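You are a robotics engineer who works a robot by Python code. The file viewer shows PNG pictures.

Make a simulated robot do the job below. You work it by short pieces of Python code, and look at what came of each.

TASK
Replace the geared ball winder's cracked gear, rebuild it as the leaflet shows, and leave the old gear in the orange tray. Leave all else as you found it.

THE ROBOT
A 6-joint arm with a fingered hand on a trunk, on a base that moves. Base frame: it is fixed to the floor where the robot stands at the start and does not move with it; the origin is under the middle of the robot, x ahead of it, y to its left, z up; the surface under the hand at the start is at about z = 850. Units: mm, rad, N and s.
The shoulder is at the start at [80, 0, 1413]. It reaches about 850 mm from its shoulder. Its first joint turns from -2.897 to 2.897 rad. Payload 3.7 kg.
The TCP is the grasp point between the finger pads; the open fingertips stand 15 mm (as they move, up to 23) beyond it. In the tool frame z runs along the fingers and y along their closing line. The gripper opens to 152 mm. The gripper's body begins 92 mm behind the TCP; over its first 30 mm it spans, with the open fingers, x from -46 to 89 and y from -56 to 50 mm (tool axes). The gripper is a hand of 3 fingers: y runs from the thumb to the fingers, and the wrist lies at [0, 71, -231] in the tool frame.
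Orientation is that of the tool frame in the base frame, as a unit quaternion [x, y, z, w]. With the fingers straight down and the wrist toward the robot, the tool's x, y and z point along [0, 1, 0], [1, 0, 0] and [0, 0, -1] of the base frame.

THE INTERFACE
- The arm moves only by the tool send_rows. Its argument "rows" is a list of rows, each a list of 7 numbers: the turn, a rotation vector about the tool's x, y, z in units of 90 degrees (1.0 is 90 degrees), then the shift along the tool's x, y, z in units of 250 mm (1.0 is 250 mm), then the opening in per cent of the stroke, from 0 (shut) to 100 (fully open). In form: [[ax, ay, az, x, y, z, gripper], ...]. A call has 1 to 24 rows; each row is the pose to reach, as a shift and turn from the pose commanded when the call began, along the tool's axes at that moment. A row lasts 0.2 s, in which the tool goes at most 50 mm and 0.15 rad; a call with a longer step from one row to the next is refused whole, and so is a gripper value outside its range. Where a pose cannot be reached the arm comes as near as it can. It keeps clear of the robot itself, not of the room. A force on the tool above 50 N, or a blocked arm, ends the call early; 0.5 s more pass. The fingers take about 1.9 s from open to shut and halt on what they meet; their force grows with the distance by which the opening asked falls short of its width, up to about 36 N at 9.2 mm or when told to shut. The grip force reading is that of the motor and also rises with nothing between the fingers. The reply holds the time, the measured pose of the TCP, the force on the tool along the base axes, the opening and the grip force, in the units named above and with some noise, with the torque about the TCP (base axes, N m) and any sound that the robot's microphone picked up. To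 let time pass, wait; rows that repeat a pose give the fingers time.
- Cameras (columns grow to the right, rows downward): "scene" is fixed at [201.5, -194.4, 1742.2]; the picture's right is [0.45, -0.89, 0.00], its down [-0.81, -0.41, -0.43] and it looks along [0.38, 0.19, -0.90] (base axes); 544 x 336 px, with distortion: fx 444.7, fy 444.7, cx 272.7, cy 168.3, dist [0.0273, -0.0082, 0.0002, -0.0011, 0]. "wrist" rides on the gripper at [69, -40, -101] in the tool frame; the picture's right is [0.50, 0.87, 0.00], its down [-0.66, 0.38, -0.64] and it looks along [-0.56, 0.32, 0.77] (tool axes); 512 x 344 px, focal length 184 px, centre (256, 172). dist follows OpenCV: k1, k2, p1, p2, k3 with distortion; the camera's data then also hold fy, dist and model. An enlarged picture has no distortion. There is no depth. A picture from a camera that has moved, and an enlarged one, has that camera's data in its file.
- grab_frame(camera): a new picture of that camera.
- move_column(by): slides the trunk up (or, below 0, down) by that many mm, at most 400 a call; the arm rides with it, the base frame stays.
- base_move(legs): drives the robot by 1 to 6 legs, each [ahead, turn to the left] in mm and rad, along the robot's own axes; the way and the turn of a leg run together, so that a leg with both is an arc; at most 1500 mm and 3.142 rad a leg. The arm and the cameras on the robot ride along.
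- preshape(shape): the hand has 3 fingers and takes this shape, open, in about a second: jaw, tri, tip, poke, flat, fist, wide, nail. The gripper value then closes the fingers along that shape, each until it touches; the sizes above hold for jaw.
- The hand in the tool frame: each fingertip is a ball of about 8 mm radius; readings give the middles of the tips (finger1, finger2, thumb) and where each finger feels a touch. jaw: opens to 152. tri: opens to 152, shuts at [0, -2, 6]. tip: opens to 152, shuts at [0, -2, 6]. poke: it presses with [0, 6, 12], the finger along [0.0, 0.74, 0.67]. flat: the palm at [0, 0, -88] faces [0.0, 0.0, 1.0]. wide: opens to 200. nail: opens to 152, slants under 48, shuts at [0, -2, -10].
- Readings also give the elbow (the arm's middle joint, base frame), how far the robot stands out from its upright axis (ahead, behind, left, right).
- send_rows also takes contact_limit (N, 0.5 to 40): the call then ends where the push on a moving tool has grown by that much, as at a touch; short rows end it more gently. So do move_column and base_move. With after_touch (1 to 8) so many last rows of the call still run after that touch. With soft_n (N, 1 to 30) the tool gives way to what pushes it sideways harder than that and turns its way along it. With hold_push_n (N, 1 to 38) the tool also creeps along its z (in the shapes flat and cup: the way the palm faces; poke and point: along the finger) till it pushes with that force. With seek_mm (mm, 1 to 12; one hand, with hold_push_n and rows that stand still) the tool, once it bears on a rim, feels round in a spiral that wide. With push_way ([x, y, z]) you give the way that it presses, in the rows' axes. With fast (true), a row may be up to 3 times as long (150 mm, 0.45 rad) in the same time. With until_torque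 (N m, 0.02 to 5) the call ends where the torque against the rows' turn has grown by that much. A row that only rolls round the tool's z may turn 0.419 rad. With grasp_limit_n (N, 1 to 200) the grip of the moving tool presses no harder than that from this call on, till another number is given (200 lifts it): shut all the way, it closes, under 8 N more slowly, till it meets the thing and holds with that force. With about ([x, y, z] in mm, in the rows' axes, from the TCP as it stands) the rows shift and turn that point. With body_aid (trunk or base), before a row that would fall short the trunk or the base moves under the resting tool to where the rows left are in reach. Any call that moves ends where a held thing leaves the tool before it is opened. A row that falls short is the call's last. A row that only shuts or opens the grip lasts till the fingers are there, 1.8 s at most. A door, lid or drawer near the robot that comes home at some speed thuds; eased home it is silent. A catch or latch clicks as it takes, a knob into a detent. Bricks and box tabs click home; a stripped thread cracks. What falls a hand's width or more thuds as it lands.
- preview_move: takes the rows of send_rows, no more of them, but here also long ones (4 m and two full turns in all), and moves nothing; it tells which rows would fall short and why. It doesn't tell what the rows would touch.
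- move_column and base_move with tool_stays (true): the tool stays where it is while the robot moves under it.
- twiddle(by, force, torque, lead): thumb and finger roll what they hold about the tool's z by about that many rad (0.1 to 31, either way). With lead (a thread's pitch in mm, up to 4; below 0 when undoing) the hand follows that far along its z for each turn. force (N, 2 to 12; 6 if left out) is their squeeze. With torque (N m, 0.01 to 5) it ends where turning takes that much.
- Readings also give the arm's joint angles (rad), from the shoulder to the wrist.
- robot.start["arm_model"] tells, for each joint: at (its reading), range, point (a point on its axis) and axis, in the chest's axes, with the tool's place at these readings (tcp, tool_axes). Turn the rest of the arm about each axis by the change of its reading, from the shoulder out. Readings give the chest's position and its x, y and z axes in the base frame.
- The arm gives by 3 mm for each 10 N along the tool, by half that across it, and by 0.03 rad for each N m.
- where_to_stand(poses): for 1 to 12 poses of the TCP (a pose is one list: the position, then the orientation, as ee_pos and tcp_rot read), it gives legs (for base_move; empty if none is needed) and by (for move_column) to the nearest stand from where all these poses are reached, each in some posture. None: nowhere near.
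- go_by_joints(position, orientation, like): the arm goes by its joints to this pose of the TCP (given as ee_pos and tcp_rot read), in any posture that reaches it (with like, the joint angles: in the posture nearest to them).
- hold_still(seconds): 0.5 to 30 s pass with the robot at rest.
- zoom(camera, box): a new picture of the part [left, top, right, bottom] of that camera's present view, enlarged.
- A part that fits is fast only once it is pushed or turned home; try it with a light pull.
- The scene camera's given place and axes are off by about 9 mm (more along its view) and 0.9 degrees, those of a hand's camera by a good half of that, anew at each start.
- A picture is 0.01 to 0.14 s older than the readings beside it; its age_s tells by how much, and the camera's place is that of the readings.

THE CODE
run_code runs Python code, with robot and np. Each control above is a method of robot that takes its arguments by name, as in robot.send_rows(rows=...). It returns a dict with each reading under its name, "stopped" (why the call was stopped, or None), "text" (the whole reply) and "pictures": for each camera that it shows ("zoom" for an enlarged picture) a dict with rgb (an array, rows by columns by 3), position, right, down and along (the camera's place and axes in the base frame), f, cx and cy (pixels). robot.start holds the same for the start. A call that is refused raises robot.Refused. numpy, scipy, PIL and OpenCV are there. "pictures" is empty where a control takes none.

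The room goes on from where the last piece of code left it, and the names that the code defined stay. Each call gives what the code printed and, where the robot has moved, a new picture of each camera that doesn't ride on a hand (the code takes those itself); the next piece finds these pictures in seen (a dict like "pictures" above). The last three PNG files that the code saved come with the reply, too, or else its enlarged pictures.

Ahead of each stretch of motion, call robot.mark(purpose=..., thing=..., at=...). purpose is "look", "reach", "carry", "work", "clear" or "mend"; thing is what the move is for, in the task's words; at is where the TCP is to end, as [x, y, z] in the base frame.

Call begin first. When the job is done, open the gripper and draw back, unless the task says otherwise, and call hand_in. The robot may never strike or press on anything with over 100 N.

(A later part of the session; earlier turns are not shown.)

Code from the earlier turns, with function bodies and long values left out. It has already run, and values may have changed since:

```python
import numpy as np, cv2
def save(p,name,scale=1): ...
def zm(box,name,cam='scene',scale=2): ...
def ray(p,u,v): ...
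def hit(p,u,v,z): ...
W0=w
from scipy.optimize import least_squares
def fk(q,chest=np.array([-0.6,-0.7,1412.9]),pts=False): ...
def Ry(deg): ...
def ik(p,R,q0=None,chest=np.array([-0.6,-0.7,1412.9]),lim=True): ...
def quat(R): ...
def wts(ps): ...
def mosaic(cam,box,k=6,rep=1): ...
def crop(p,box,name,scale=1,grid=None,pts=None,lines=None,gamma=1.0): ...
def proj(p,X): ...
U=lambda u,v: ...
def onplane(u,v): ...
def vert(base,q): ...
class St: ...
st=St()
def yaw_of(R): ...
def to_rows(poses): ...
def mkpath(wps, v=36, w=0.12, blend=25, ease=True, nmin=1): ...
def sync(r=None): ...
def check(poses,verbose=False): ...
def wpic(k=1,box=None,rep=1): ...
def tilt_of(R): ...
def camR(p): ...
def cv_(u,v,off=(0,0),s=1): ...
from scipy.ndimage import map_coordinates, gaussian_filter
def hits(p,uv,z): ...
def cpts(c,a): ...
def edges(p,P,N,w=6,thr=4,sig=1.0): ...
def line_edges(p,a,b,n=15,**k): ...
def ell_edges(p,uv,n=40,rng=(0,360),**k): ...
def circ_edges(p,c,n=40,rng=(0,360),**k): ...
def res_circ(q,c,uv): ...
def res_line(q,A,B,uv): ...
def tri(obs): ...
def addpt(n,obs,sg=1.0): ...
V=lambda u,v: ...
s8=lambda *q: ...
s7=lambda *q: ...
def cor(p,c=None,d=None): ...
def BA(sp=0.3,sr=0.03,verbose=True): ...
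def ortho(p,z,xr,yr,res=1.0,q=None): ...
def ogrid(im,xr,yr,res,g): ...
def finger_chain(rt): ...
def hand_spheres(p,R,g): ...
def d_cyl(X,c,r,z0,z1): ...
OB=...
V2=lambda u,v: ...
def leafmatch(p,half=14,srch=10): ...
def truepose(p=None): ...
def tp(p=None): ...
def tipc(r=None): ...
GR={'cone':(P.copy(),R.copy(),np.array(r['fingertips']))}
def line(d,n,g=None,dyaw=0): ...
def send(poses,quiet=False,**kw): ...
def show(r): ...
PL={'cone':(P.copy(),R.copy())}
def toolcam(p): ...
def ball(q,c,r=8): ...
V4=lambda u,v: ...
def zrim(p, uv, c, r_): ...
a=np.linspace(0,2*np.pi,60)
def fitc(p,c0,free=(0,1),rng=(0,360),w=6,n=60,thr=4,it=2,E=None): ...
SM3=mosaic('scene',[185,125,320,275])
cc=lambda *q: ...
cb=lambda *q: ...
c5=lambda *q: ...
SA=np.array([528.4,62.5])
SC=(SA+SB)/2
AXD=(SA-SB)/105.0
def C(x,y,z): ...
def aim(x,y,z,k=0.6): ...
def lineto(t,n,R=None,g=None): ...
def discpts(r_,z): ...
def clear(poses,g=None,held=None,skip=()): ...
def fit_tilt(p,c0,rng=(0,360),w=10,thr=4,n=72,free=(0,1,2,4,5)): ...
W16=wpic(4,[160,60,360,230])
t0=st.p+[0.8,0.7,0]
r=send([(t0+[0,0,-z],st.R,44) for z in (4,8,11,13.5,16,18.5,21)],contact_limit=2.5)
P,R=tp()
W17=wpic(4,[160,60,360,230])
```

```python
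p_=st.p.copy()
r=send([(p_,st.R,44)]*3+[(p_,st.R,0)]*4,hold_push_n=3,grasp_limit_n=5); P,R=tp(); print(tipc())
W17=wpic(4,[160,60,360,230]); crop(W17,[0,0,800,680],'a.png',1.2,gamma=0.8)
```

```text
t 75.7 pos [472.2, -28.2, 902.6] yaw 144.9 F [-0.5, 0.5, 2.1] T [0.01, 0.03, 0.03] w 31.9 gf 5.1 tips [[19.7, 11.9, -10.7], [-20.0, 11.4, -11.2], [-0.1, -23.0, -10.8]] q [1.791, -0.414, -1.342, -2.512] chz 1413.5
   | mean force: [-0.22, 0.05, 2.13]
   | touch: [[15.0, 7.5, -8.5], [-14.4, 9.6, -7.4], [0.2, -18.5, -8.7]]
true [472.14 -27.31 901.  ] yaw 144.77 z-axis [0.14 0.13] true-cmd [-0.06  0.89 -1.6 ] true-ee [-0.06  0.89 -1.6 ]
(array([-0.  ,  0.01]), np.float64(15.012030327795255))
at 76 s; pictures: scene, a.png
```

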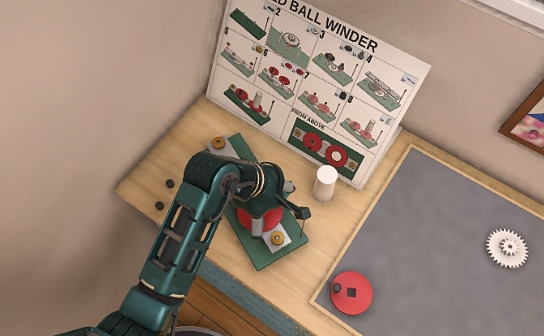

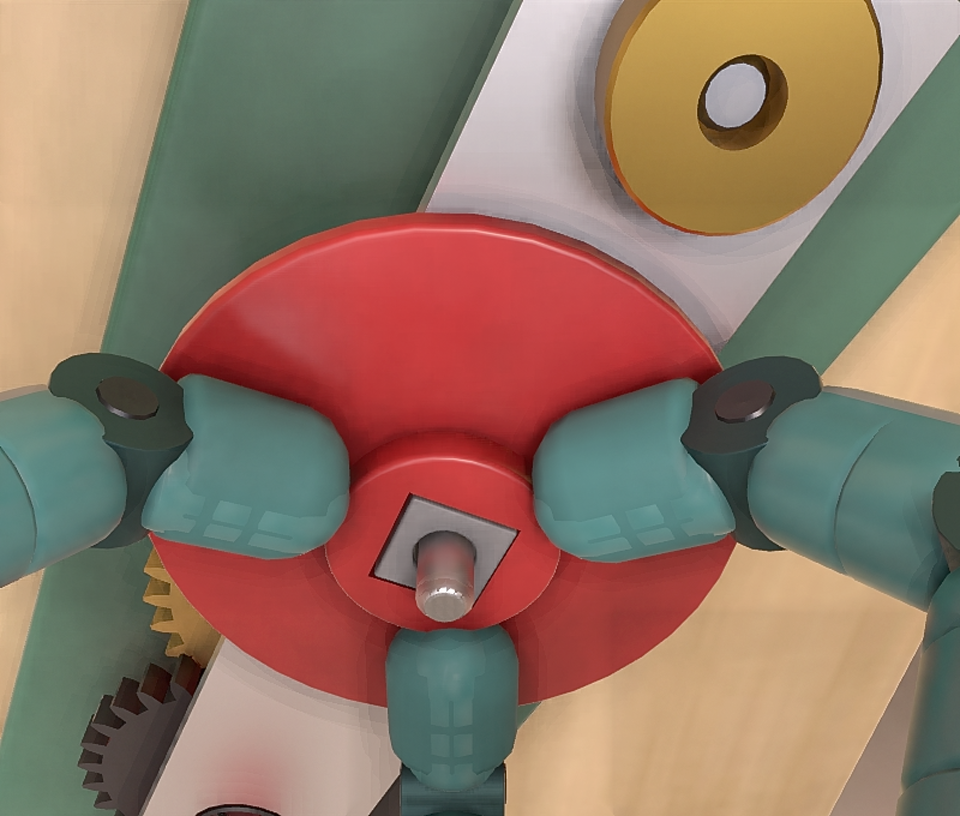

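```python
GR['spool']=(P.copy(),R.copy(),np.array(r['fingertips']))
robot.mark(purpose='work',thing='lift the spool disc off its square',at=[472.3,-27,930])
r=send([(st.p+[0,0,z],st.R,0) for z in (3,7,12,17,22,28)],contact_limit=10); P,R=tp()
W18=wpic(4,[160,40,360,230]); crop(W18,[0,0,800,760],'a.png',1.2,gamma=0.8)
```

```text
t 77.5 pos [472.9, -27.3, 930.6] yaw 144.9 F [-0.1, -0.3, 0.2] T [0.04, 0.03, 0.0] w 29.4 gf 4.1 tips [[19.4, 9.9, -9.8], [-18.8, 10.6, -10.2], [-0.1, -23.0, -10.8]] q [1.876, -0.407, -1.44, -2.553] chz 1413.5
   | touch: [[14.8, 7.0, -2.7], [-13.6, 7.4, -3.2], [0.2, -18.3, -3.4]]
true [472.73 -26.94 930.43] yaw 144.74 z-axis [ 0.23 -0.  ] true-cmd [ 0.53  1.26 -0.17] true-ee [-0.17  0.36 -0.17]
at 77 s; pictures: scene, a.png
```

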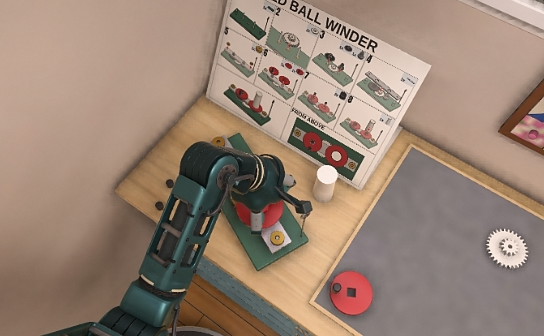

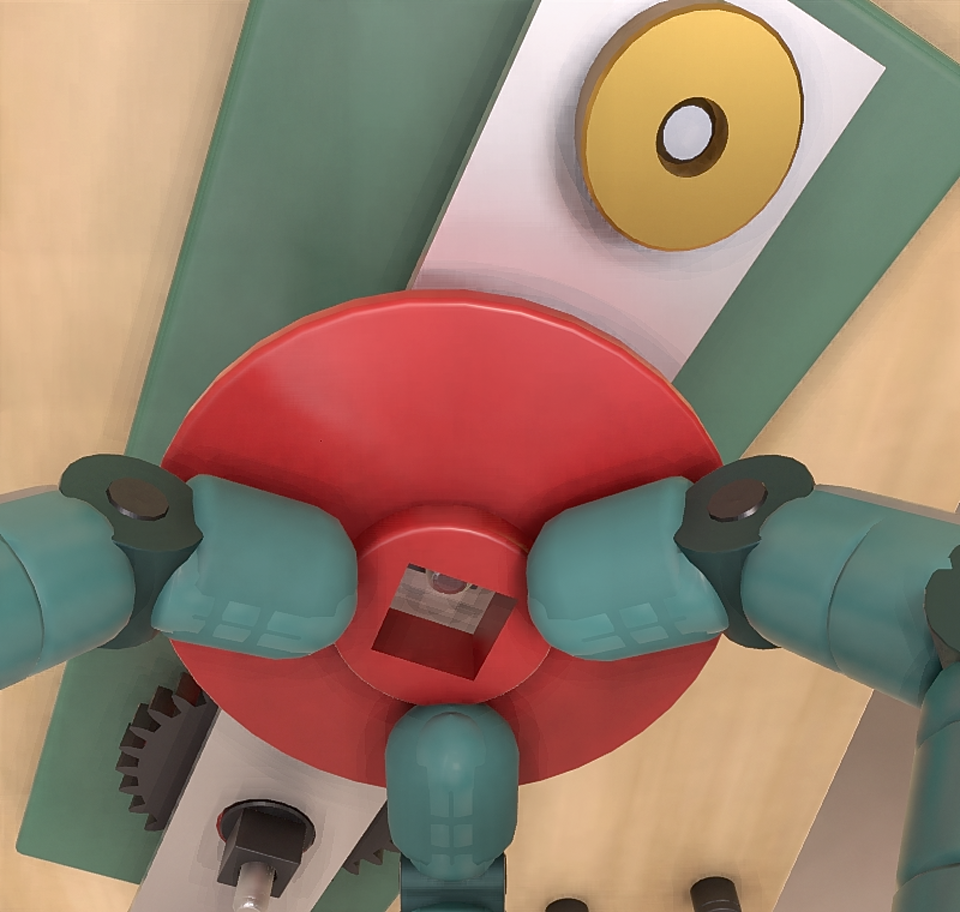

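```python
W19=wpic(6,[205,110,310,200]); crop(W19,[0,0,630,540],'a.png',1.8,gamma=0.7,grid=50)
P,R=truepose(W19)
print(fitc(W19,[P[0],P[1],P[2]+6,16.8],free=(0,1,2),rng=[(230,300),(10,50),(120,160)],w=8,thr=2,n=120))
print(fit_tilt(W18,[P[0],P[1],P[2],45],w=14,rng=[(215,315),(0,70),(105,170)],free=(0,1,2)))
```

```text
(array([471.25, -36.1 , 943.88,  16.8 ]), 36, 0.24923279346082694)
(array([473.42, -28.4 , 929.01,  45.  ,   0.  ,   0.  ]), 36, 0.8650215456241234)
at 77 s; pictures: a.png
```

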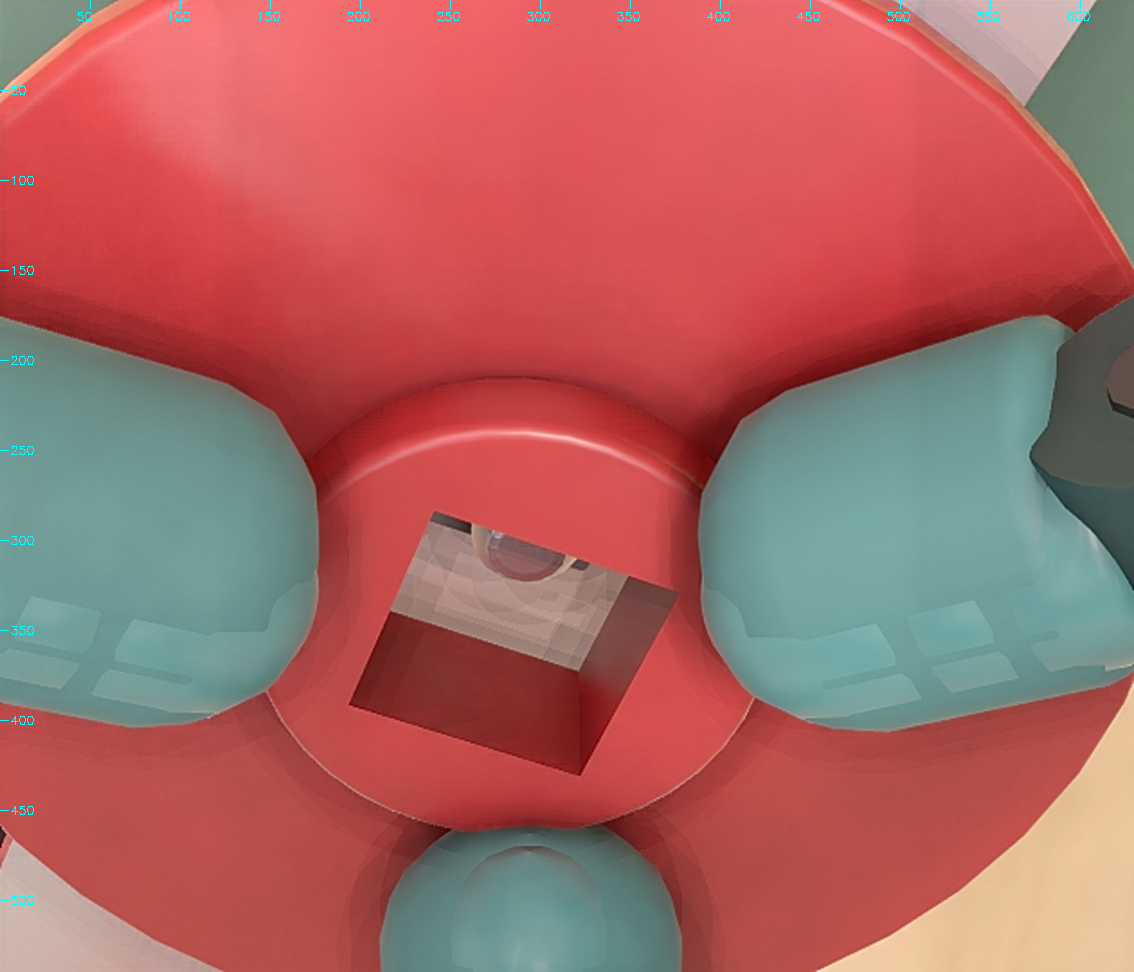

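```python
def sqfit(p,uvs,side=16.8,z=None,z0=None):
    q=cor(p); uvs=np.array(uvs,float); zz=z if z is not None else z0
    X=hits(q,uvs,zz); 
    c=X[:,:2].mean(0) if len(X)==4 else (X[0,:2]+X[2,:2])/2
    an=np.arctan2(X[:,1]-c[1],X[:,0]-c[0]); k=np.round((an-an[0])/(np.pi/2))
    def f(x):
        s_=side if z is None else x[2]; zc=x[2] if z is None else z; A=x[3]+k*np.pi/2
        return (proj(q,np.c_[x[0]+s_/2**.5*np.cos(A),x[1]+s_/2**.5*np.sin(A),np.full(len(A),zc)])-uvs).ravel()
    s_=least_squares(f,[*c,zz if z is None else side,an[0]]); x=s_.x.copy(); x[3]=(np.degrees(x[3])-45)%90
    return x,float(np.abs(s_.fun).max())
c18=lambda *q:cv_(*q,s=1.8); c12=lambda *q:cv_(*q,s=1.2)
print(P,sqfit(W19,[c18(*q) for q in [(434,511),(679,594),(581,775),(349,705)]],z0=936))
print(truepose(W17)[0],sqfit(W17,[c12(*q) for q in [(412,494),(521,531)]]+[c12(369,576)][:0]+[c12(469,611),c12(369,576)],z=912))
```

```text
[472.73 -26.94 930.43] (array([473.48, -28.71, 935.58,  62.47]), 1.366244482195043)
[472.14 -27.31 901.  ] (array([472.79, -29.17,  16.39,  59.7 ]), 1.8392272607547966)
at 77 s; pictures: none, as the robot has not moved
```

```python
OB['crankh']=lambda X:np.minimum(d_cyl(X,(410,-222),8,857,897),d_cyl(X,(419,-251),40,857,869))
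robot.mark(purpose='carry',thing='the spool disc, to the mat',at=[535,-255,863])
pa=mkpath([([474,-30,990],144,None),([485,-70,1030],139,None),([512,-180,1028],127,None),([533,-250,965],121,None),(C(535,-255,915),120,None),(C(535,-255,872),120,None)],v=30,blend=22)
check(pa); m=clear([(p+[0,0,14],R_,g) for p,R_,g in pa],g=60,held=discpts(45,20)); assert m>10
r=send(pa,grasp_limit_n=6.5)
assert not r['stopped']
r=send(line([0,0,-14],7),contact_limit=2.0); P,R=tp(); PL['spool']=(P.copy(),R.copy())
W14=wpic(3,[130,20,390,250]); crop(W14,[0,0,780,690],'a.png',1.3,gamma=0.8)
```

```text
rows 16 ik err 0.0 q5min -1.73 q6min -2.69 q3min 1.07
every row is in reach
fingertips at the last pose, as now bent (base frame): [[512.0, -255.0, 882.0], [545.0, -236.0, 882.0], [546.0, -276.0, 883.0]]
clear {'leaflet': 39, 'guide': 15, 'crankh': 31}
t 81.1 pos [534.2, -254.4, 871.1] yaw 120.3 F [-0.8, 0.1, -0.5] T [0.04, -0.02, -0.01] w 27.8 gf 6.4 tips [[19.4, 9.9, -9.8], [-18.8, 10.6, -10.2], [-0.1, -22.8, -10.1]] q [1.07, -0.445, -1.03, -2.412] chz 1413.5
   | touch: [[15.0, 7.5, -1.7], [-15.3, 7.1, -1.7], [0.2, -18.3, -3.1]]
t 82.6 pos [533.5, -255.3, 866.5] yaw 120.3 F [-0.2, -0.6, 1.0] T [0.02, 0.03, 0.0] w 28.3 gf 6.4 tips [[19.4, 9.9, -9.8], [-18.8, 10.6, -10.2], [-0.1, -22.8, -10.1]] q [1.045, -0.452, -1.009, -2.4] chz 1413.5
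   | touch: [[14.4, 7.4, -3.5], [-15.4, 6.9, -2.8], [-0.2, -18.1, -3.4]]
   | stopped in row 5: the force on the tool changed by as much as was asked; the commanded pose now lies on the row's line, as far along as the tool got
true [ 534.28 -253.99  864.57] yaw 120.42 z-axis [-0.18 -0.09] true-cmd [ 0.38  1.51 -1.93] true-ee [ 0.78  1.31 -1.93]
at 83 s; pictures: scene, a.png
```

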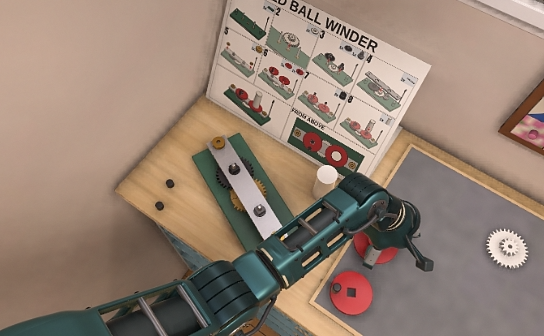

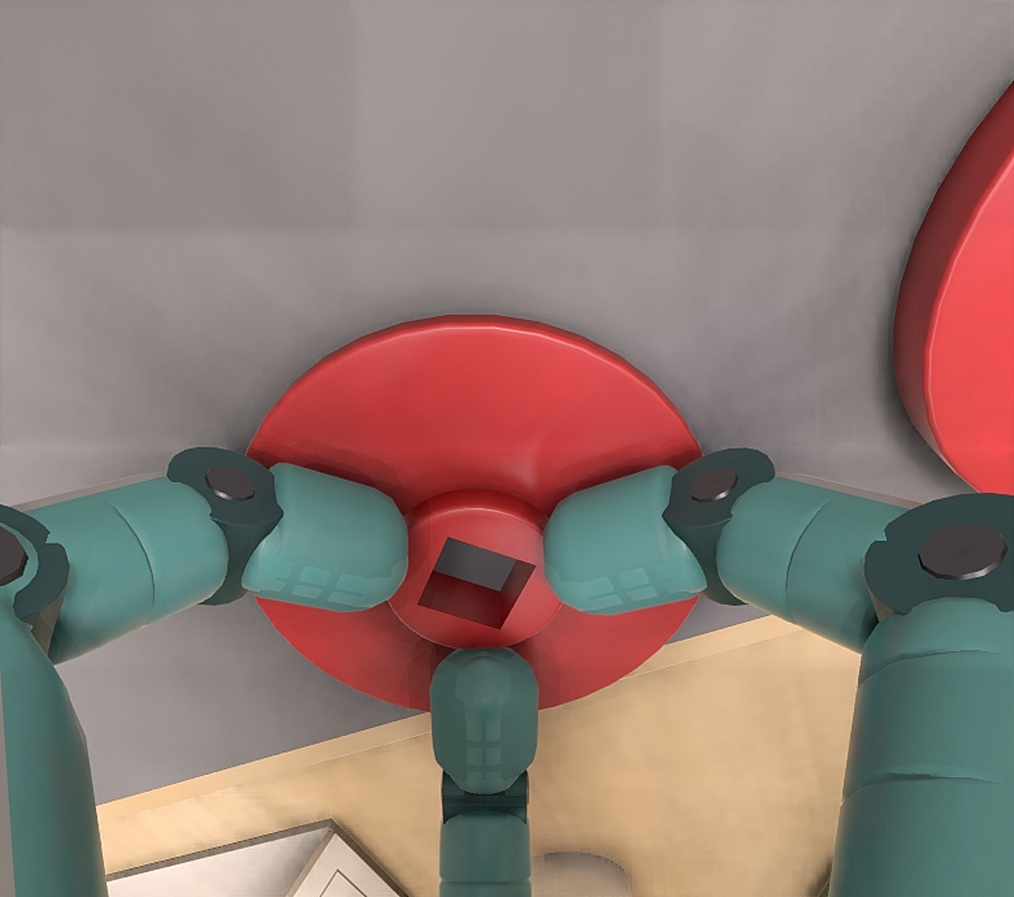

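```python
NA=SC+120*AXD; NB=SC-120*AXD; print(NA,NB)
robot.mark(purpose='clear',thing='the spool disc',at=[535,-255,912])
r=send([(st.p,st.R,44),(st.p+[0,0,10],st.R,44),(st.p+[0,0,32],st.R,44),(st.p+[0,0,46],st.R,44)],quiet=True)
robot.mark(purpose='reach',thing='the far brass nut',at=[564.3,119.7,915])
r=robot.preshape(shape='tip'); st.r=r; st.g=152
pa=mkpath([([535,-240,985],123,110),([542,-130,1022],135,70),([555,30,1000],146,46),(C(*NA,965),148,42),(C(*NA,935),148,42)],v=42,blend=25)
check(pa); m=clear(pa); assert m>8
r=send(pa); P,R=tp()
W20=wpic(5,[190,60,330,210]); q=cor(W20)
print(fitc(W20,[*NA,913.2,13.2],free=(0,1),w=5,rng=(-30,200)))
crop(W20,[0,0,700,750],'a.png',1.3,lines=[proj(q,cpts([*NA,913.2,13.2],a))])
```

```text
[564.34 119.65] [436.56 -83.55]
rows 13 ik err 0.0 q5min -1.60 q6min -2.66 q3min 1.30
every row is in reach
fingertips at the last pose, as now bent (base frame): [[490.0, 80.0, 928.0], [565.0, 203.0, 928.0], [633.0, 76.0, 928.0]]
clear {'wall': 41, 'guide': 18, 'cone': 36, 'crankh': 35}
t 88.4 pos [561.4, 120.2, 933.5] yaw 147.7 F [0.8, 0.5, 0.5] T [0.0, 0.0, -0.04] w 41.6 gf 0.0 tips [[25.0, 13.9, 5.1], [-24.7, 14.9, 6.6], [0.0, -29.6, 5.7]] q [1.365, -0.543, -1.408, -2.257] chz 1413.5
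true [562.3  121.91 934.01] yaw 147.76 z-axis [-0.24  0.16] true-cmd [-0.93  2.76 -1.29] true-ee [0.9  1.71 0.51]
(array([563.96, 119.88, 913.2 ,  13.2 ]), 36, 0.23407960649382065)
at 88 s; pictures: scene, a.png
```

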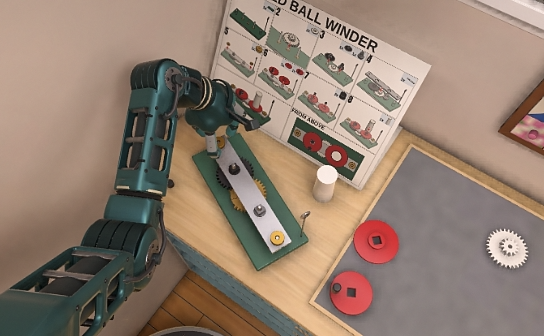

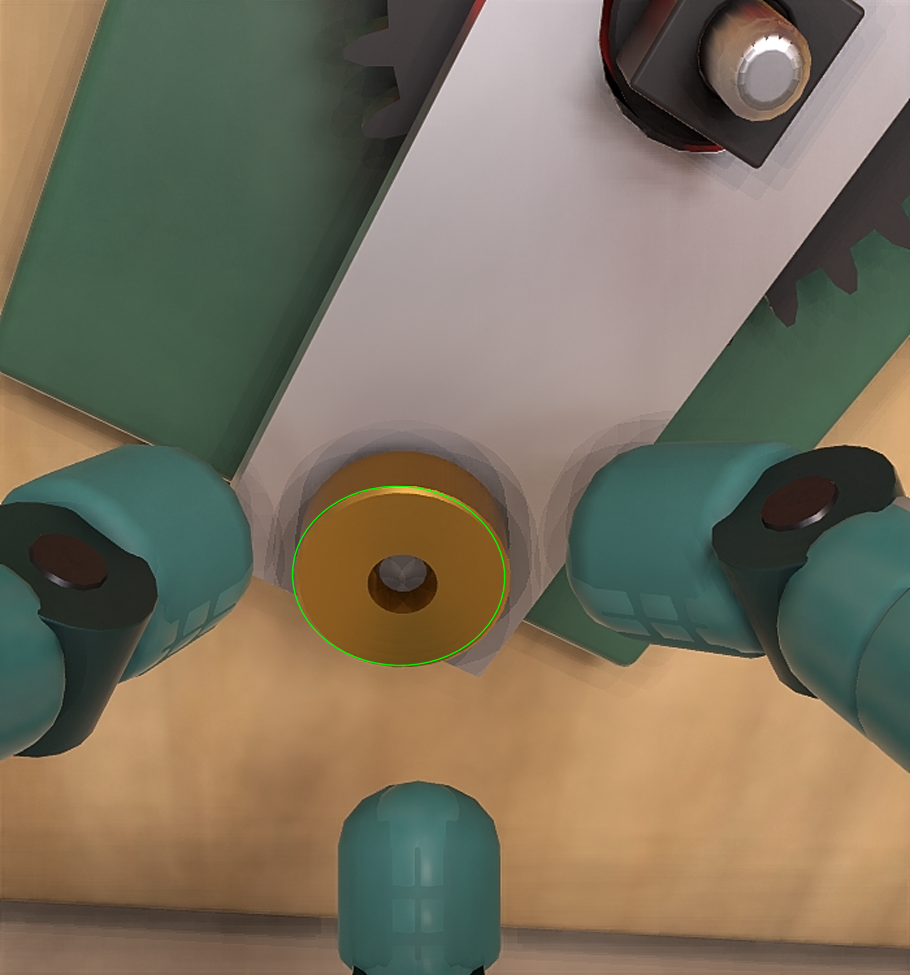

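```python
r=send(lineto(aim(564.1,119.8,915.2,k=0.4),3,g=36),quiet=True); P,R=tp()
d=np.array([564.1,119.8,915.0])-P
if np.abs(d).max()>0.9:
    r=send([(st.p+d*0.8,st.R,31)],quiet=True); P,R=tp()
Wn0=wpic(6,[215,100,300,195])
robot.mark(purpose='work',thing='unscrew the far brass nut',at=[564.1,119.8,917])
r=robot.twiddle(by=-6.28,lead=-1.25,force=8); st.r=r; show(r); P,R=tp()
Wn1=wpic(6,[215,100,300,195])
crop(Wn0,[0,0,510,570],'a.png',1.6,gamma=0.8); crop(Wn1,[0,0,510,570],'b.png',1.6,gamma=0.8)
```

```text
true [561.56 119.54 914.35] yaw 147.79 z-axis [-0.18  0.11] true-cmd [-2.25  1.14 -1.55] true-ee [ 0.56 -0.16 -1.95]
true [564.79 120.01 915.1 ] yaw 147.87 z-axis [-0.21  0.15] true-cmd [-1.05  1.4  -1.32] true-ee [ 1.49  1.01 -0.1 ]
t 152.0 pos [564.0, 120.6, 916.3] yaw 147.7 F [0.1, -0.2, -0.8] T [0.0, 0.01, -0.01] w 35.2 gf 0.0 tips [[23.2, 13.1, 5.0], [-23.8, 13.1, 5.8], [0.0, -25.7, 5.8]] q [1.283, -0.562, -1.353, -2.218] chz 1413.5
   | mean force: [0.04, -0.17, -0.1]
   | fingers rolled: -6.283
   | strokes: 6
true [565.22 120.03 914.43] yaw 147.66 z-axis [-0.53 -0.68] true-cmd [-0.62  1.42 -1.99] true-ee [ 1.22 -0.57 -1.87]
at 152 s; pictures: scene, a.png, b.png
```

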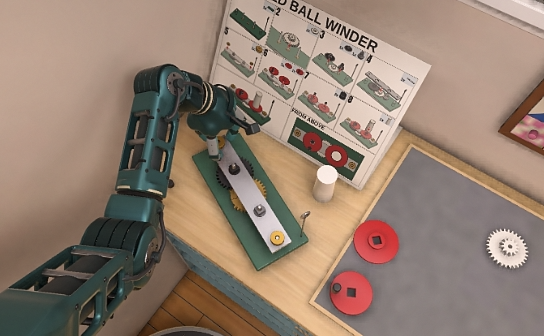

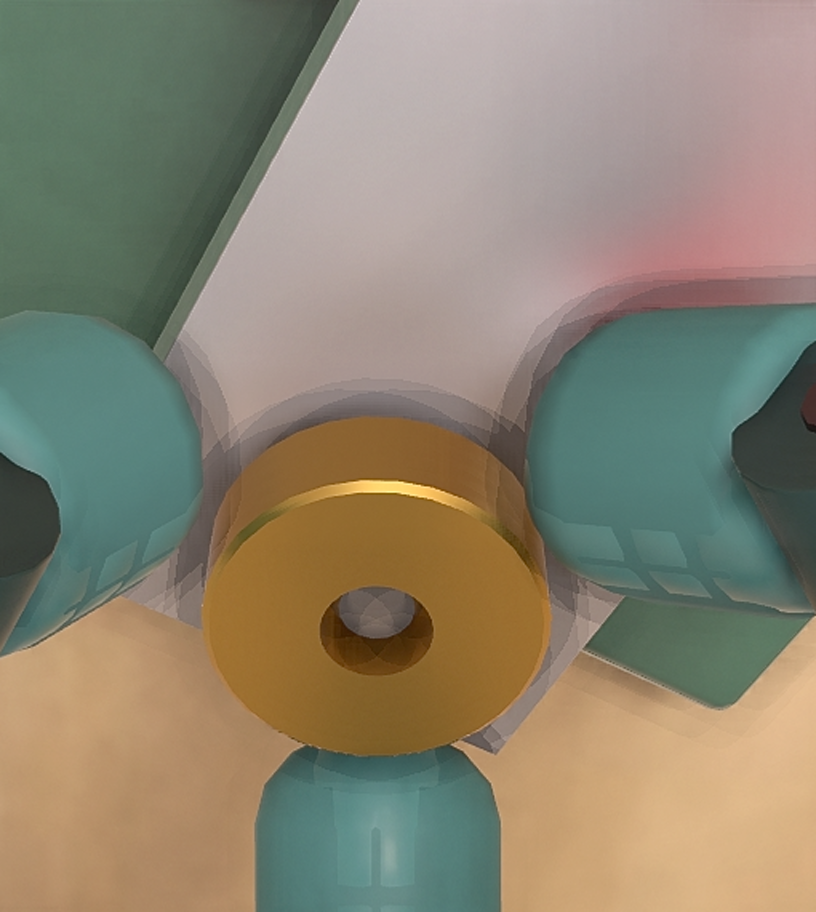

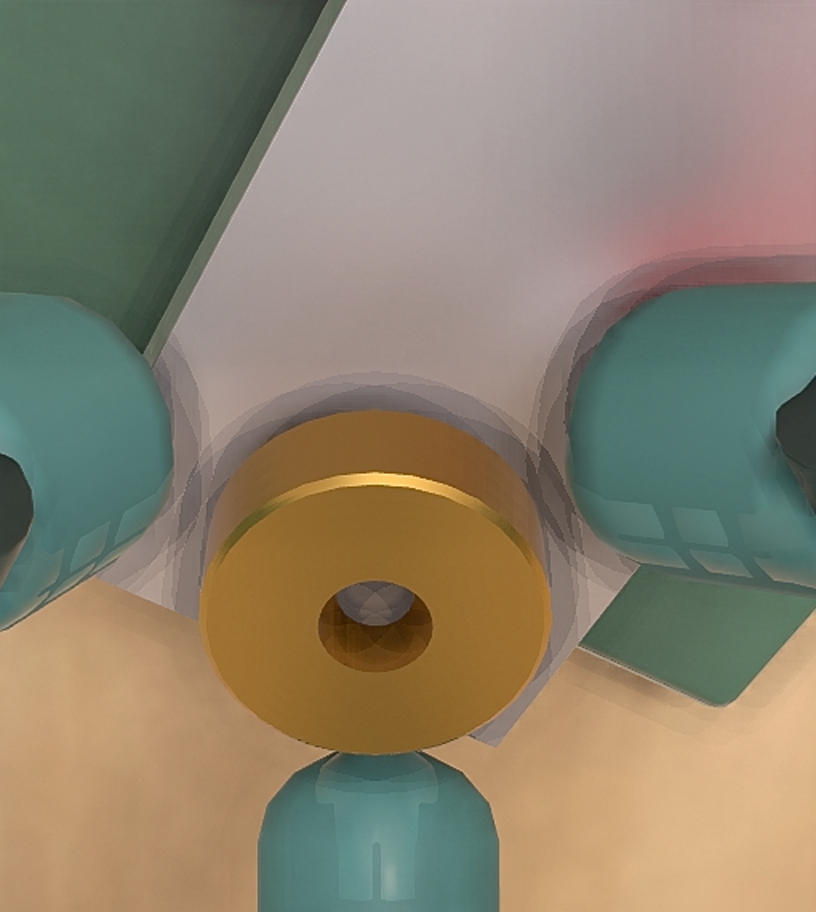

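```python
def nutz(p,c0):
    q=cor(p); 
    a_,n,e=fitc(p,[*c0,913.5,13.25],free=(0,1),rng=(-20,195),w=7)
    h,n2,e2=fitc(p,[a_[0],a_[1],913.5,4.3],free=(0,1,3),w=4,thr=2)
    return a_,h
for p in (Wn0,Wn1): print(nutz(p,NA))
c16=lambda *q:cv_(*q,s=1.6)
print('bridge corner',hit(cor(Wn0),*c16(497,754),898.7),hit(cor(Wn1),*c16(497,746),898.7))
print('stud far edge',hit(cor(Wn0),*c16(377,638),908),hit(cor(Wn1),*c16(376,626),908))
print(r['text'])
```

```text
(array([564.37, 119.31, 913.5 ,  13.25]), array([564.47, 119.68, 913.5 ,   4.36]))
(array([564.74, 118.44, 913.5 ,  13.25]), array([564.92, 118.76, 913.5 ,   4.37]))
bridge corner [554.7  146.31 898.7 ] [555.17 144.26 898.7 ]
stud far edge [564.68 124.69 908.  ] [565.07 122.83 908.  ]
time: 152.0
ee_pos: [564.0, 120.6, 916.3]
tcp_rot: [-0.483, 0.876, -0.003, -0.007]
wrist_force: [0.1, -0.2, -0.8]
mean force: [0.04, -0.17, -0.1]
ft_torque: [0.0, 0.01, -0.01]
grip_width: 35.2
gripper_force: 0.0
shape: tip
fingertips: [[23.2, 13.1, 5.0], [-23.8, 13.1, 5.8], [0.0, -25.7, 5.8]]
joint angles: [-0.36, 0.49, 0.0, 1.283, -0.562, -1.353, -2.218]
elbow: [258.1, 67.0, 1127.1]
trunk travel left (down, up): [-773.0, 67.0]
robot x, y, heading: [-2.5, 0.1, 0.001]
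stands out: [628.0, 268.0, 304.0, 304.0]
chest position: [-0.4, -0.6, 1413.5]
chest axes: [[1.0, 0.0, 0.0], [0.0, 1.0, -0.0001], [0.0, 0.0001, 1.0]]
fingers rolled: -6.283
strokes: 6
at 152 s; pictures: none, as the robot has not moved
```

```python
SC0=SC.copy(); TH0=np.degrees(np.arctan2(AXD[1],AXD[0]))
def W2B(u,v,z,pose=None):
    x,y,th=WP if pose is None else pose; c,s_=np.cos(np.radians(th)),np.sin(np.radians(th)); u=np.asarray(u,float); v=np.asarray(v,float)
    return np.stack([x+c*u-s_*v,y+s_*u+c*v,z+0*u+0*v],-1)
def B2W(X,pose=None):
    x,y,th=WP if pose is None else pose; c,s_=np.cos(np.radians(th)),np.sin(np.radians(th)); X=np.asarray(X); dx,dy=X[...,0]-x,X[...,1]-y
    return np.stack([c*dx+s_*dy,-s_*dx+c*dy],-1)
WP=np.array([*SC0,TH0])
def green(p):
    im=cv2.GaussianBlur(p['rgb'].astype(np.float32),(0,0),1.0); return (im[...,0]-im[...,1])
def base_edges(p,pose):
    q=cor(p); G=green(p); out=[]
    S_=[(u,v*60,0,v) for u in np.linspace(-135,135,46) for v in (-1,1)]+[(u*146,v,u,0) for v in np.linspace(-52,52,18) for u in (-1,1)]
    t=np.arange(-7,7.01,0.1)
    for u,v,nu,nv in S_:
        uv=proj(q,W2B(u+nu*t,v+nv*t,864,pose))
        if uv.min()<1 or uv[:,0].max()>G.shape[1]-2 or uv[:,1].max()>G.shape[0]-2: out.append(None); continue
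        g=map_coordinates(G,[uv[:,1],uv[:,0]],order=1); hi=np.median(g[-15:]); lo=np.median(g[:15])
        if not(lo<-8 and 18<hi<70): out.append(None); continue
        i=np.argmax(g>(0*hi+5)); out.append((u+nu*t[i],v+nv*t[i],nu,nv))
    return out
REF=base_edges(SM3,WP); REFP=WP.copy()
def winder_pose(p=None):
    global WP
    p=p or mosaic('scene',[185,125,320,275]); pose=WP.copy()
    for it in range(2):
        E=base_edges(p,pose); A=[];b=[]
        for e,r0 in zip(E,REF):
            if e is None or r0 is None: continue
            u,v,nu,nv=r0; A.append([nu,nv,np.radians(1)*(nv*u-nu*v)]); b.append((e[0]-u)*nu+(e[1]-v)*nv)
        A=np.array(A); b=np.array(b); x=least_squares(lambda x:A@x-b,np.zeros(3),loss='cauchy',f_scale=0.2).x
        pose=np.r_[W2B(x[0],x[1],0,pose)[:2],pose[2]+x[2]]
    print('winder',pose,'moved',pose-REFP,'n',len(b),'ends',int((A[:,0]!=0).sum()),'res %.2f'%np.median(np.abs(A@x-b)))
    WP=pose; return p
SM4=winder_pose(); print(W2B([120,52.5,-52.5,-120],0,0))
crop(SM4,[0,0,810,900],'a.png',1.1)
```

```text
winder [500.42  18.02  57.85] moved [-0.03 -0.03  0.01] n 105 ends 23 res 0.01
[[564.28 119.62   0.  ]
 [528.36  62.47   0.  ]
 [472.49 -26.43   0.  ]
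 [436.57 -83.58   0.  ]]
at 152 s; pictures: a.png
```

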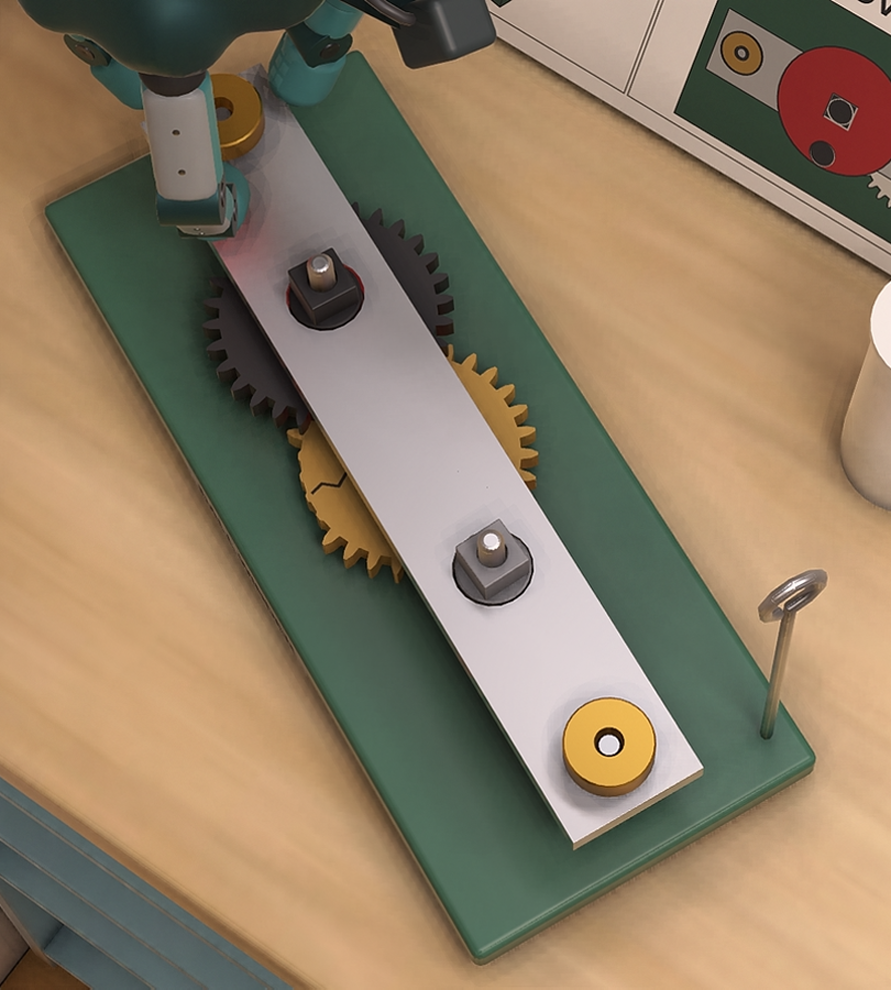

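```python
P,R=tp()
Wn2=wpic(5,[150,0,380,220]); q=cor(Wn2)
print(truepose(Wn0),truepose(Wn1),truepose(Wn2)[0])
rect=lambda u0,u1,v,z:proj(q,W2B([u0,u1,u1,u0,u0],[v,v,-v,-v,v],z))
crop(Wn2,[0,0,1150,1100],'a.png',1,lines=[proj(q,W2B(np.r_[np.linspace(0,137,20),np.linspace(137,0,20)],np.r_[[21.9]*20,[-21.9]*20],898.7)),proj(q,cpts([*SA,923,3],a)),proj(q,cpts([*NA,914.5,13.2],a))])
q=cor(W20); crop(W20,[0,0,700,750],'b.png',1.3,lines=[proj(q,W2B(np.r_[np.linspace(0,137,20),np.linspace(137,0,20)],np.r_[[21.9]*20,[-21.9]*20],898.7)),proj(q,cpts([*SA,923,3],a))])
```

```text
true [565.22 120.03 914.43] yaw 147.66 z-axis [-0.53 -0.68] true-cmd [-0.62  1.42 -1.99] true-ee [ 1.22 -0.57 -1.87]
(array([564.79, 120.01, 915.1 ]), array([[-0.53, -0.85, -0.  ],
       [-0.85,  0.53,  0.  ],
       [-0.  ,  0.  , -1.  ]])) (array([565.22, 120.03, 914.43]), array([[-0.53, -0.84, -0.01],
       [-0.84,  0.53, -0.01],
       [ 0.01,  0.  , -1.  ]])) [565.22 120.03 914.43]
at 152 s; pictures: a.png, b.png
```

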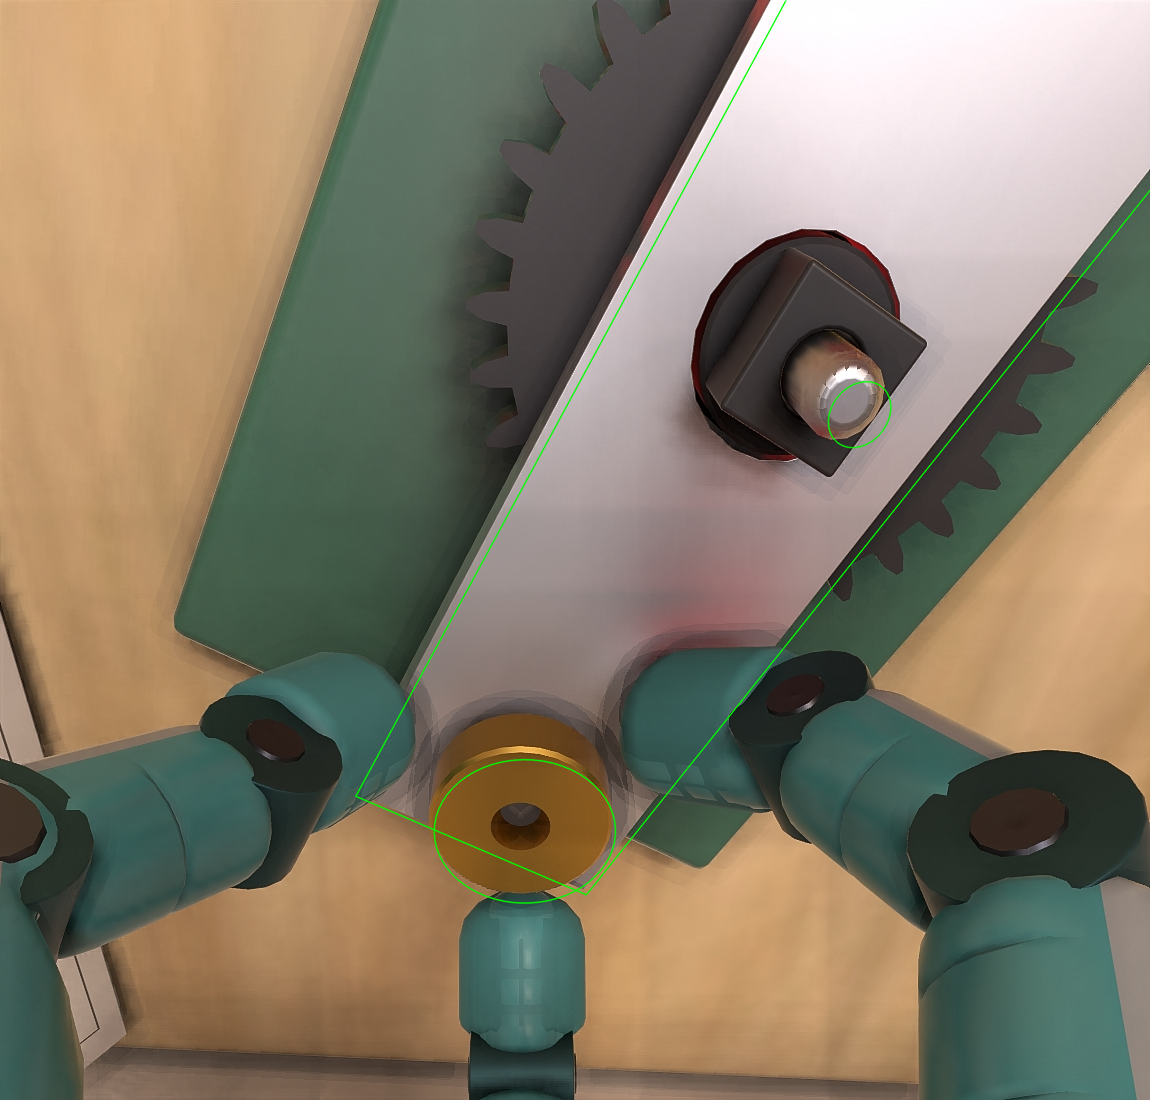

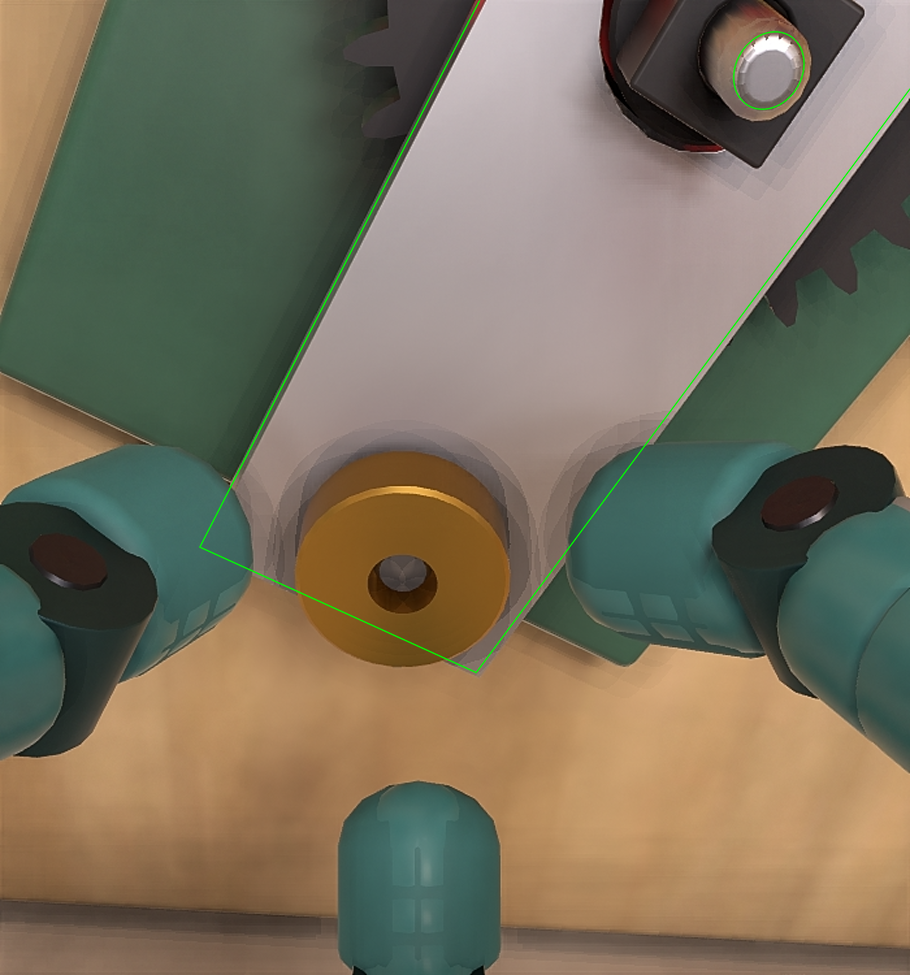

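```python
full=robot.grab_frame(camera='wrist')['pictures']['wrist']; print(full.get('age_s'))
def palm(p,k):
    im=p['rgb'].astype(float); cols=[200,230,256,280,310]; return [round(int(280*k+np.argmax(np.abs(np.diff(im[int(280*k):int(325*k),int(c*k)].sum(1)))))/k,1) for c in cols]
print(palm(full,1),palm(W0,1))
st.p=np.array(st.r['ee_pos'],float); st.R=R.copy(); st.g=35.2
robot.mark(purpose='work',thing='unscrew the far brass nut',at=[564.2,119.7,916.5])
r=send([(st.p+[-0.5,-1.2,1.2],Ry(147.7),35)]*2); P,R=tp()
Wn2=wpic(5,[150,0,380,220]); q=cor(Wn2)
crop(Wn2,[0,0,1150,1100],'a.png',1,lines=[proj(q,W2B(np.r_[np.linspace(0,137,20),np.linspace(137,0,20)],np.r_[[21.9]*20,[-21.9]*20],898.7)),proj(q,cpts([*SA,923,3],a)),proj(q,cpts([*NA,914.5,13.2],a))])
```

```text
0.125
[299.0, 293.0, 295.0, 300.0, 314.0] [284.0, 283.0, 295.0, 300.0, 314.0]
t 152.6 pos [562.3, 119.7, 918.0] yaw 147.6 F [-0.7, -0.1, -0.7] T [0.05, -0.01, 0.04] w 35.0 gf 0.1 tips [[23.2, 13.1, 5.0], [-22.1, 13.0, 6.3], [0.0, -25.7, 5.8]] q [1.312, -0.55, -1.353, -2.222] chz 1413.5
true [564.02 120.35 917.  ] yaw 147.68 z-axis [0.05 0.07] true-cmd [ 0.52  0.95 -0.5 ] true-ee [ 1.72  0.65 -1.  ]
at 153 s; pictures: scene, a.png
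```

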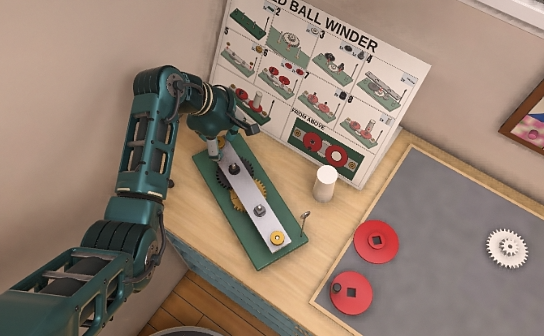

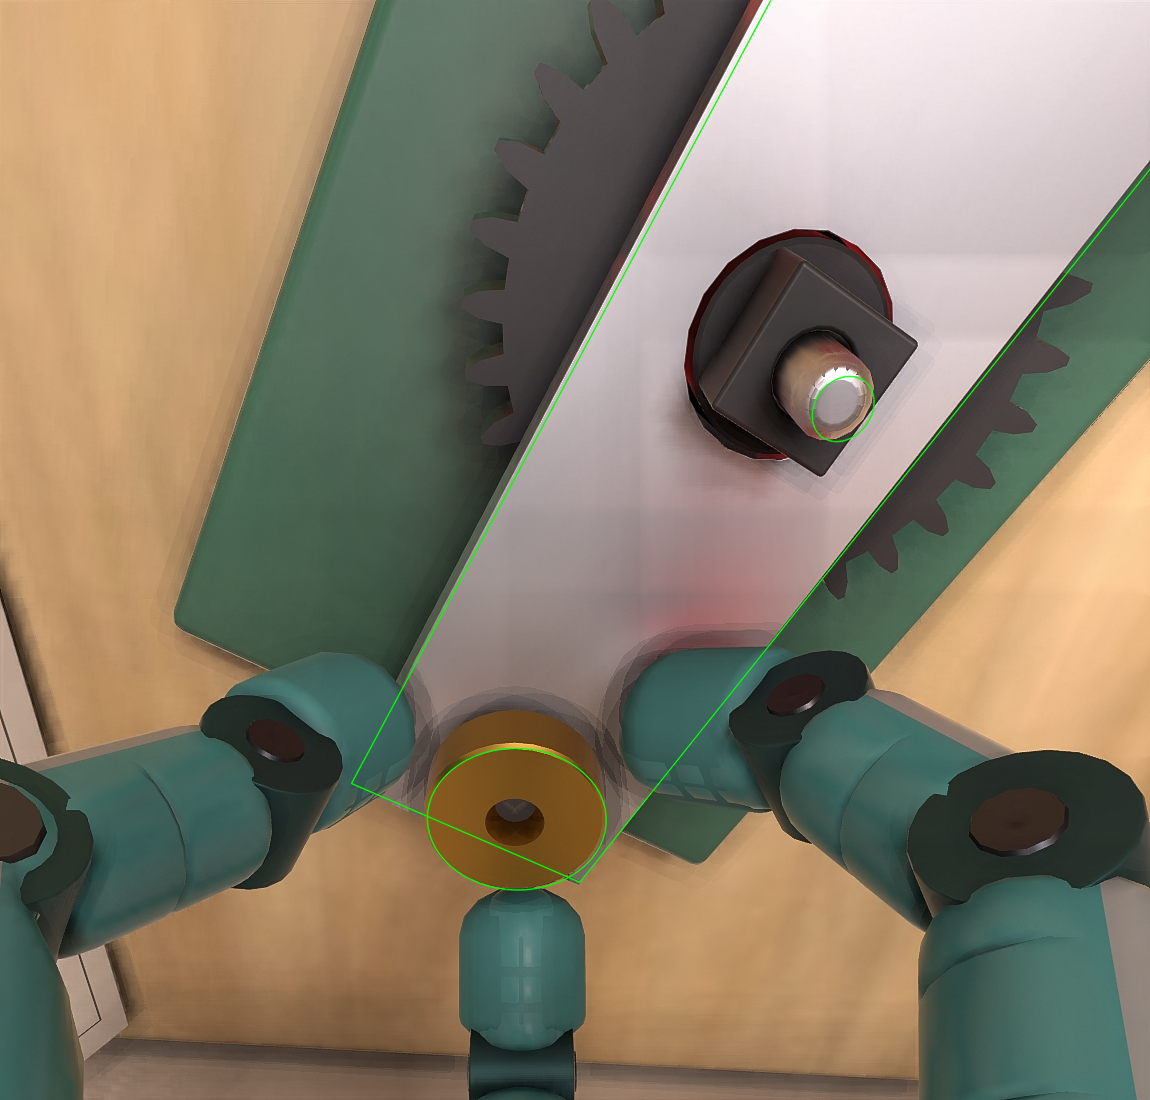

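```python
def nutstate(N,z0):
    p=wpic(6,[215,100,300,195]); P,R=truepose(p)
    c,n,e=fitc(p,[*N,z0,13.25],free=(2,),rng=(-20,195),w=14); 
    c2,_,_=fitc(p,c,free=(0,1),rng=(-20,195),w=5)
    print('nut top z if on the stud',c[2],'n',n,'res %.2f'%e,'free xy',c2[:2]); return p
r=robot.twiddle(by=-12.57,lead=-1.25,force=6); st.r=r; show(r); P,R=tp()
Wn=nutstate(NA,917); crop(Wn,[0,0,510,570],'a.png',1.6,gamma=0.8)
```

```text
t 222.7 pos [563.8, 119.1, 918.8] yaw 167.7 F [0.5, 0.3, -0.5] T [-0.02, 0.03, 0.0] w 28.0 gf 0.0 tips [[20.0, 11.7, 6.1], [-20.4, 11.4, 5.8], [0.4, -23.6, 7.2]] q [1.386, -0.361, -1.23, -2.601] chz 1413.5
   | mean force: [0.09, 0.0, -0.02]
   | fingers rolled: -7.679
   | strokes: 7
true [564.56 119.48 917.51] yaw 167.80 z-axis [-0.61 -0.73] true-cmd [1.06 0.08 0.01] true-ee [ 0.76  0.38 -1.29]
nut top z if on the stud 915.6400728372895 n 10 res 0.85 free xy [564.67 119.78]
at 223 s; pictures: scene, a.png
```

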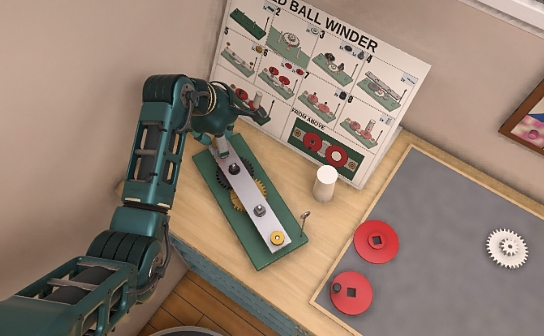

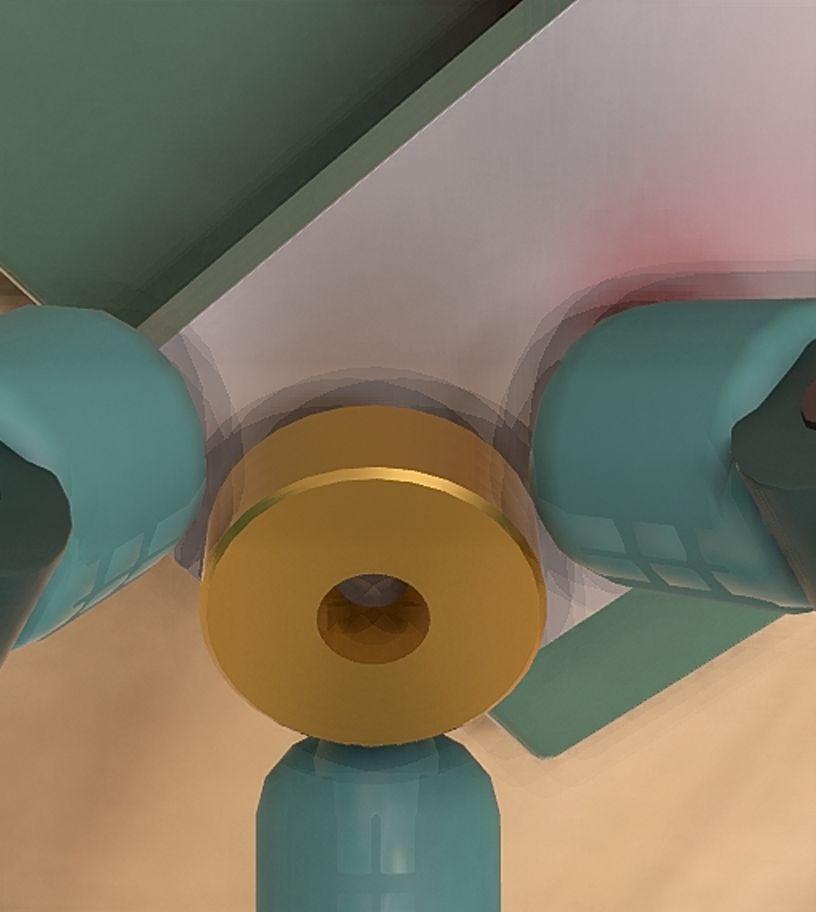

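```python
def bridge_line(q): return proj(q,W2B(np.r_[np.linspace(-137,137,60),np.linspace(137,-137,60),-137],np.r_[[21.9]*60,[-21.9]*60,21.9],898.7))
Wn2=wpic(5,[150,0,440,220]); q=cor(Wn2)
crop(Wn2,[0,0,1450,1100],'a.png',1,lines=[proj(q,W2B(np.r_[np.linspace(0,137,20),np.linspace(137,0,20)],np.r_[[21.9]*20,[-21.9]*20],898.7)),proj(q,cpts([*SA,923,3],a)),proj(q,cpts([*NA,916,13.2],a))])
print(r['text'])
```

```text
time: 222.7
ee_pos: [563.8, 119.1, 918.8]
tcp_rot: [-0.627, 0.779, -0.002, -0.008]
wrist_force: [0.5, 0.3, -0.5]
mean force: [0.09, 0.0, -0.02]
ft_torque: [-0.02, 0.03, 0.0]
grip_width: 28.0
gripper_force: 0.0
shape: tip
fingertips: [[20.0, 11.7, 6.1], [-20.4, 11.4, 5.8], [0.4, -23.6, 7.2]]
joint angles: [-0.318, 0.438, 0.0, 1.386, -0.361, -1.23, -2.601]
elbow: [244.2, 54.6, 1117.5]
trunk travel left (down, up): [-773.0, 67.0]
robot x, y, heading: [-2.5, 0.1, 0.001]
stands out: [632.0, 268.0, 304.0, 304.0]
chest position: [-0.5, -0.6, 1413.5]
chest axes: [[1.0, 0.0, 0.0], [0.0, 1.0, 0.0], [0.0, 0.0, 1.0]]
fingers rolled: -7.679
strokes: 7
at 223 s; pictures: a.png
```

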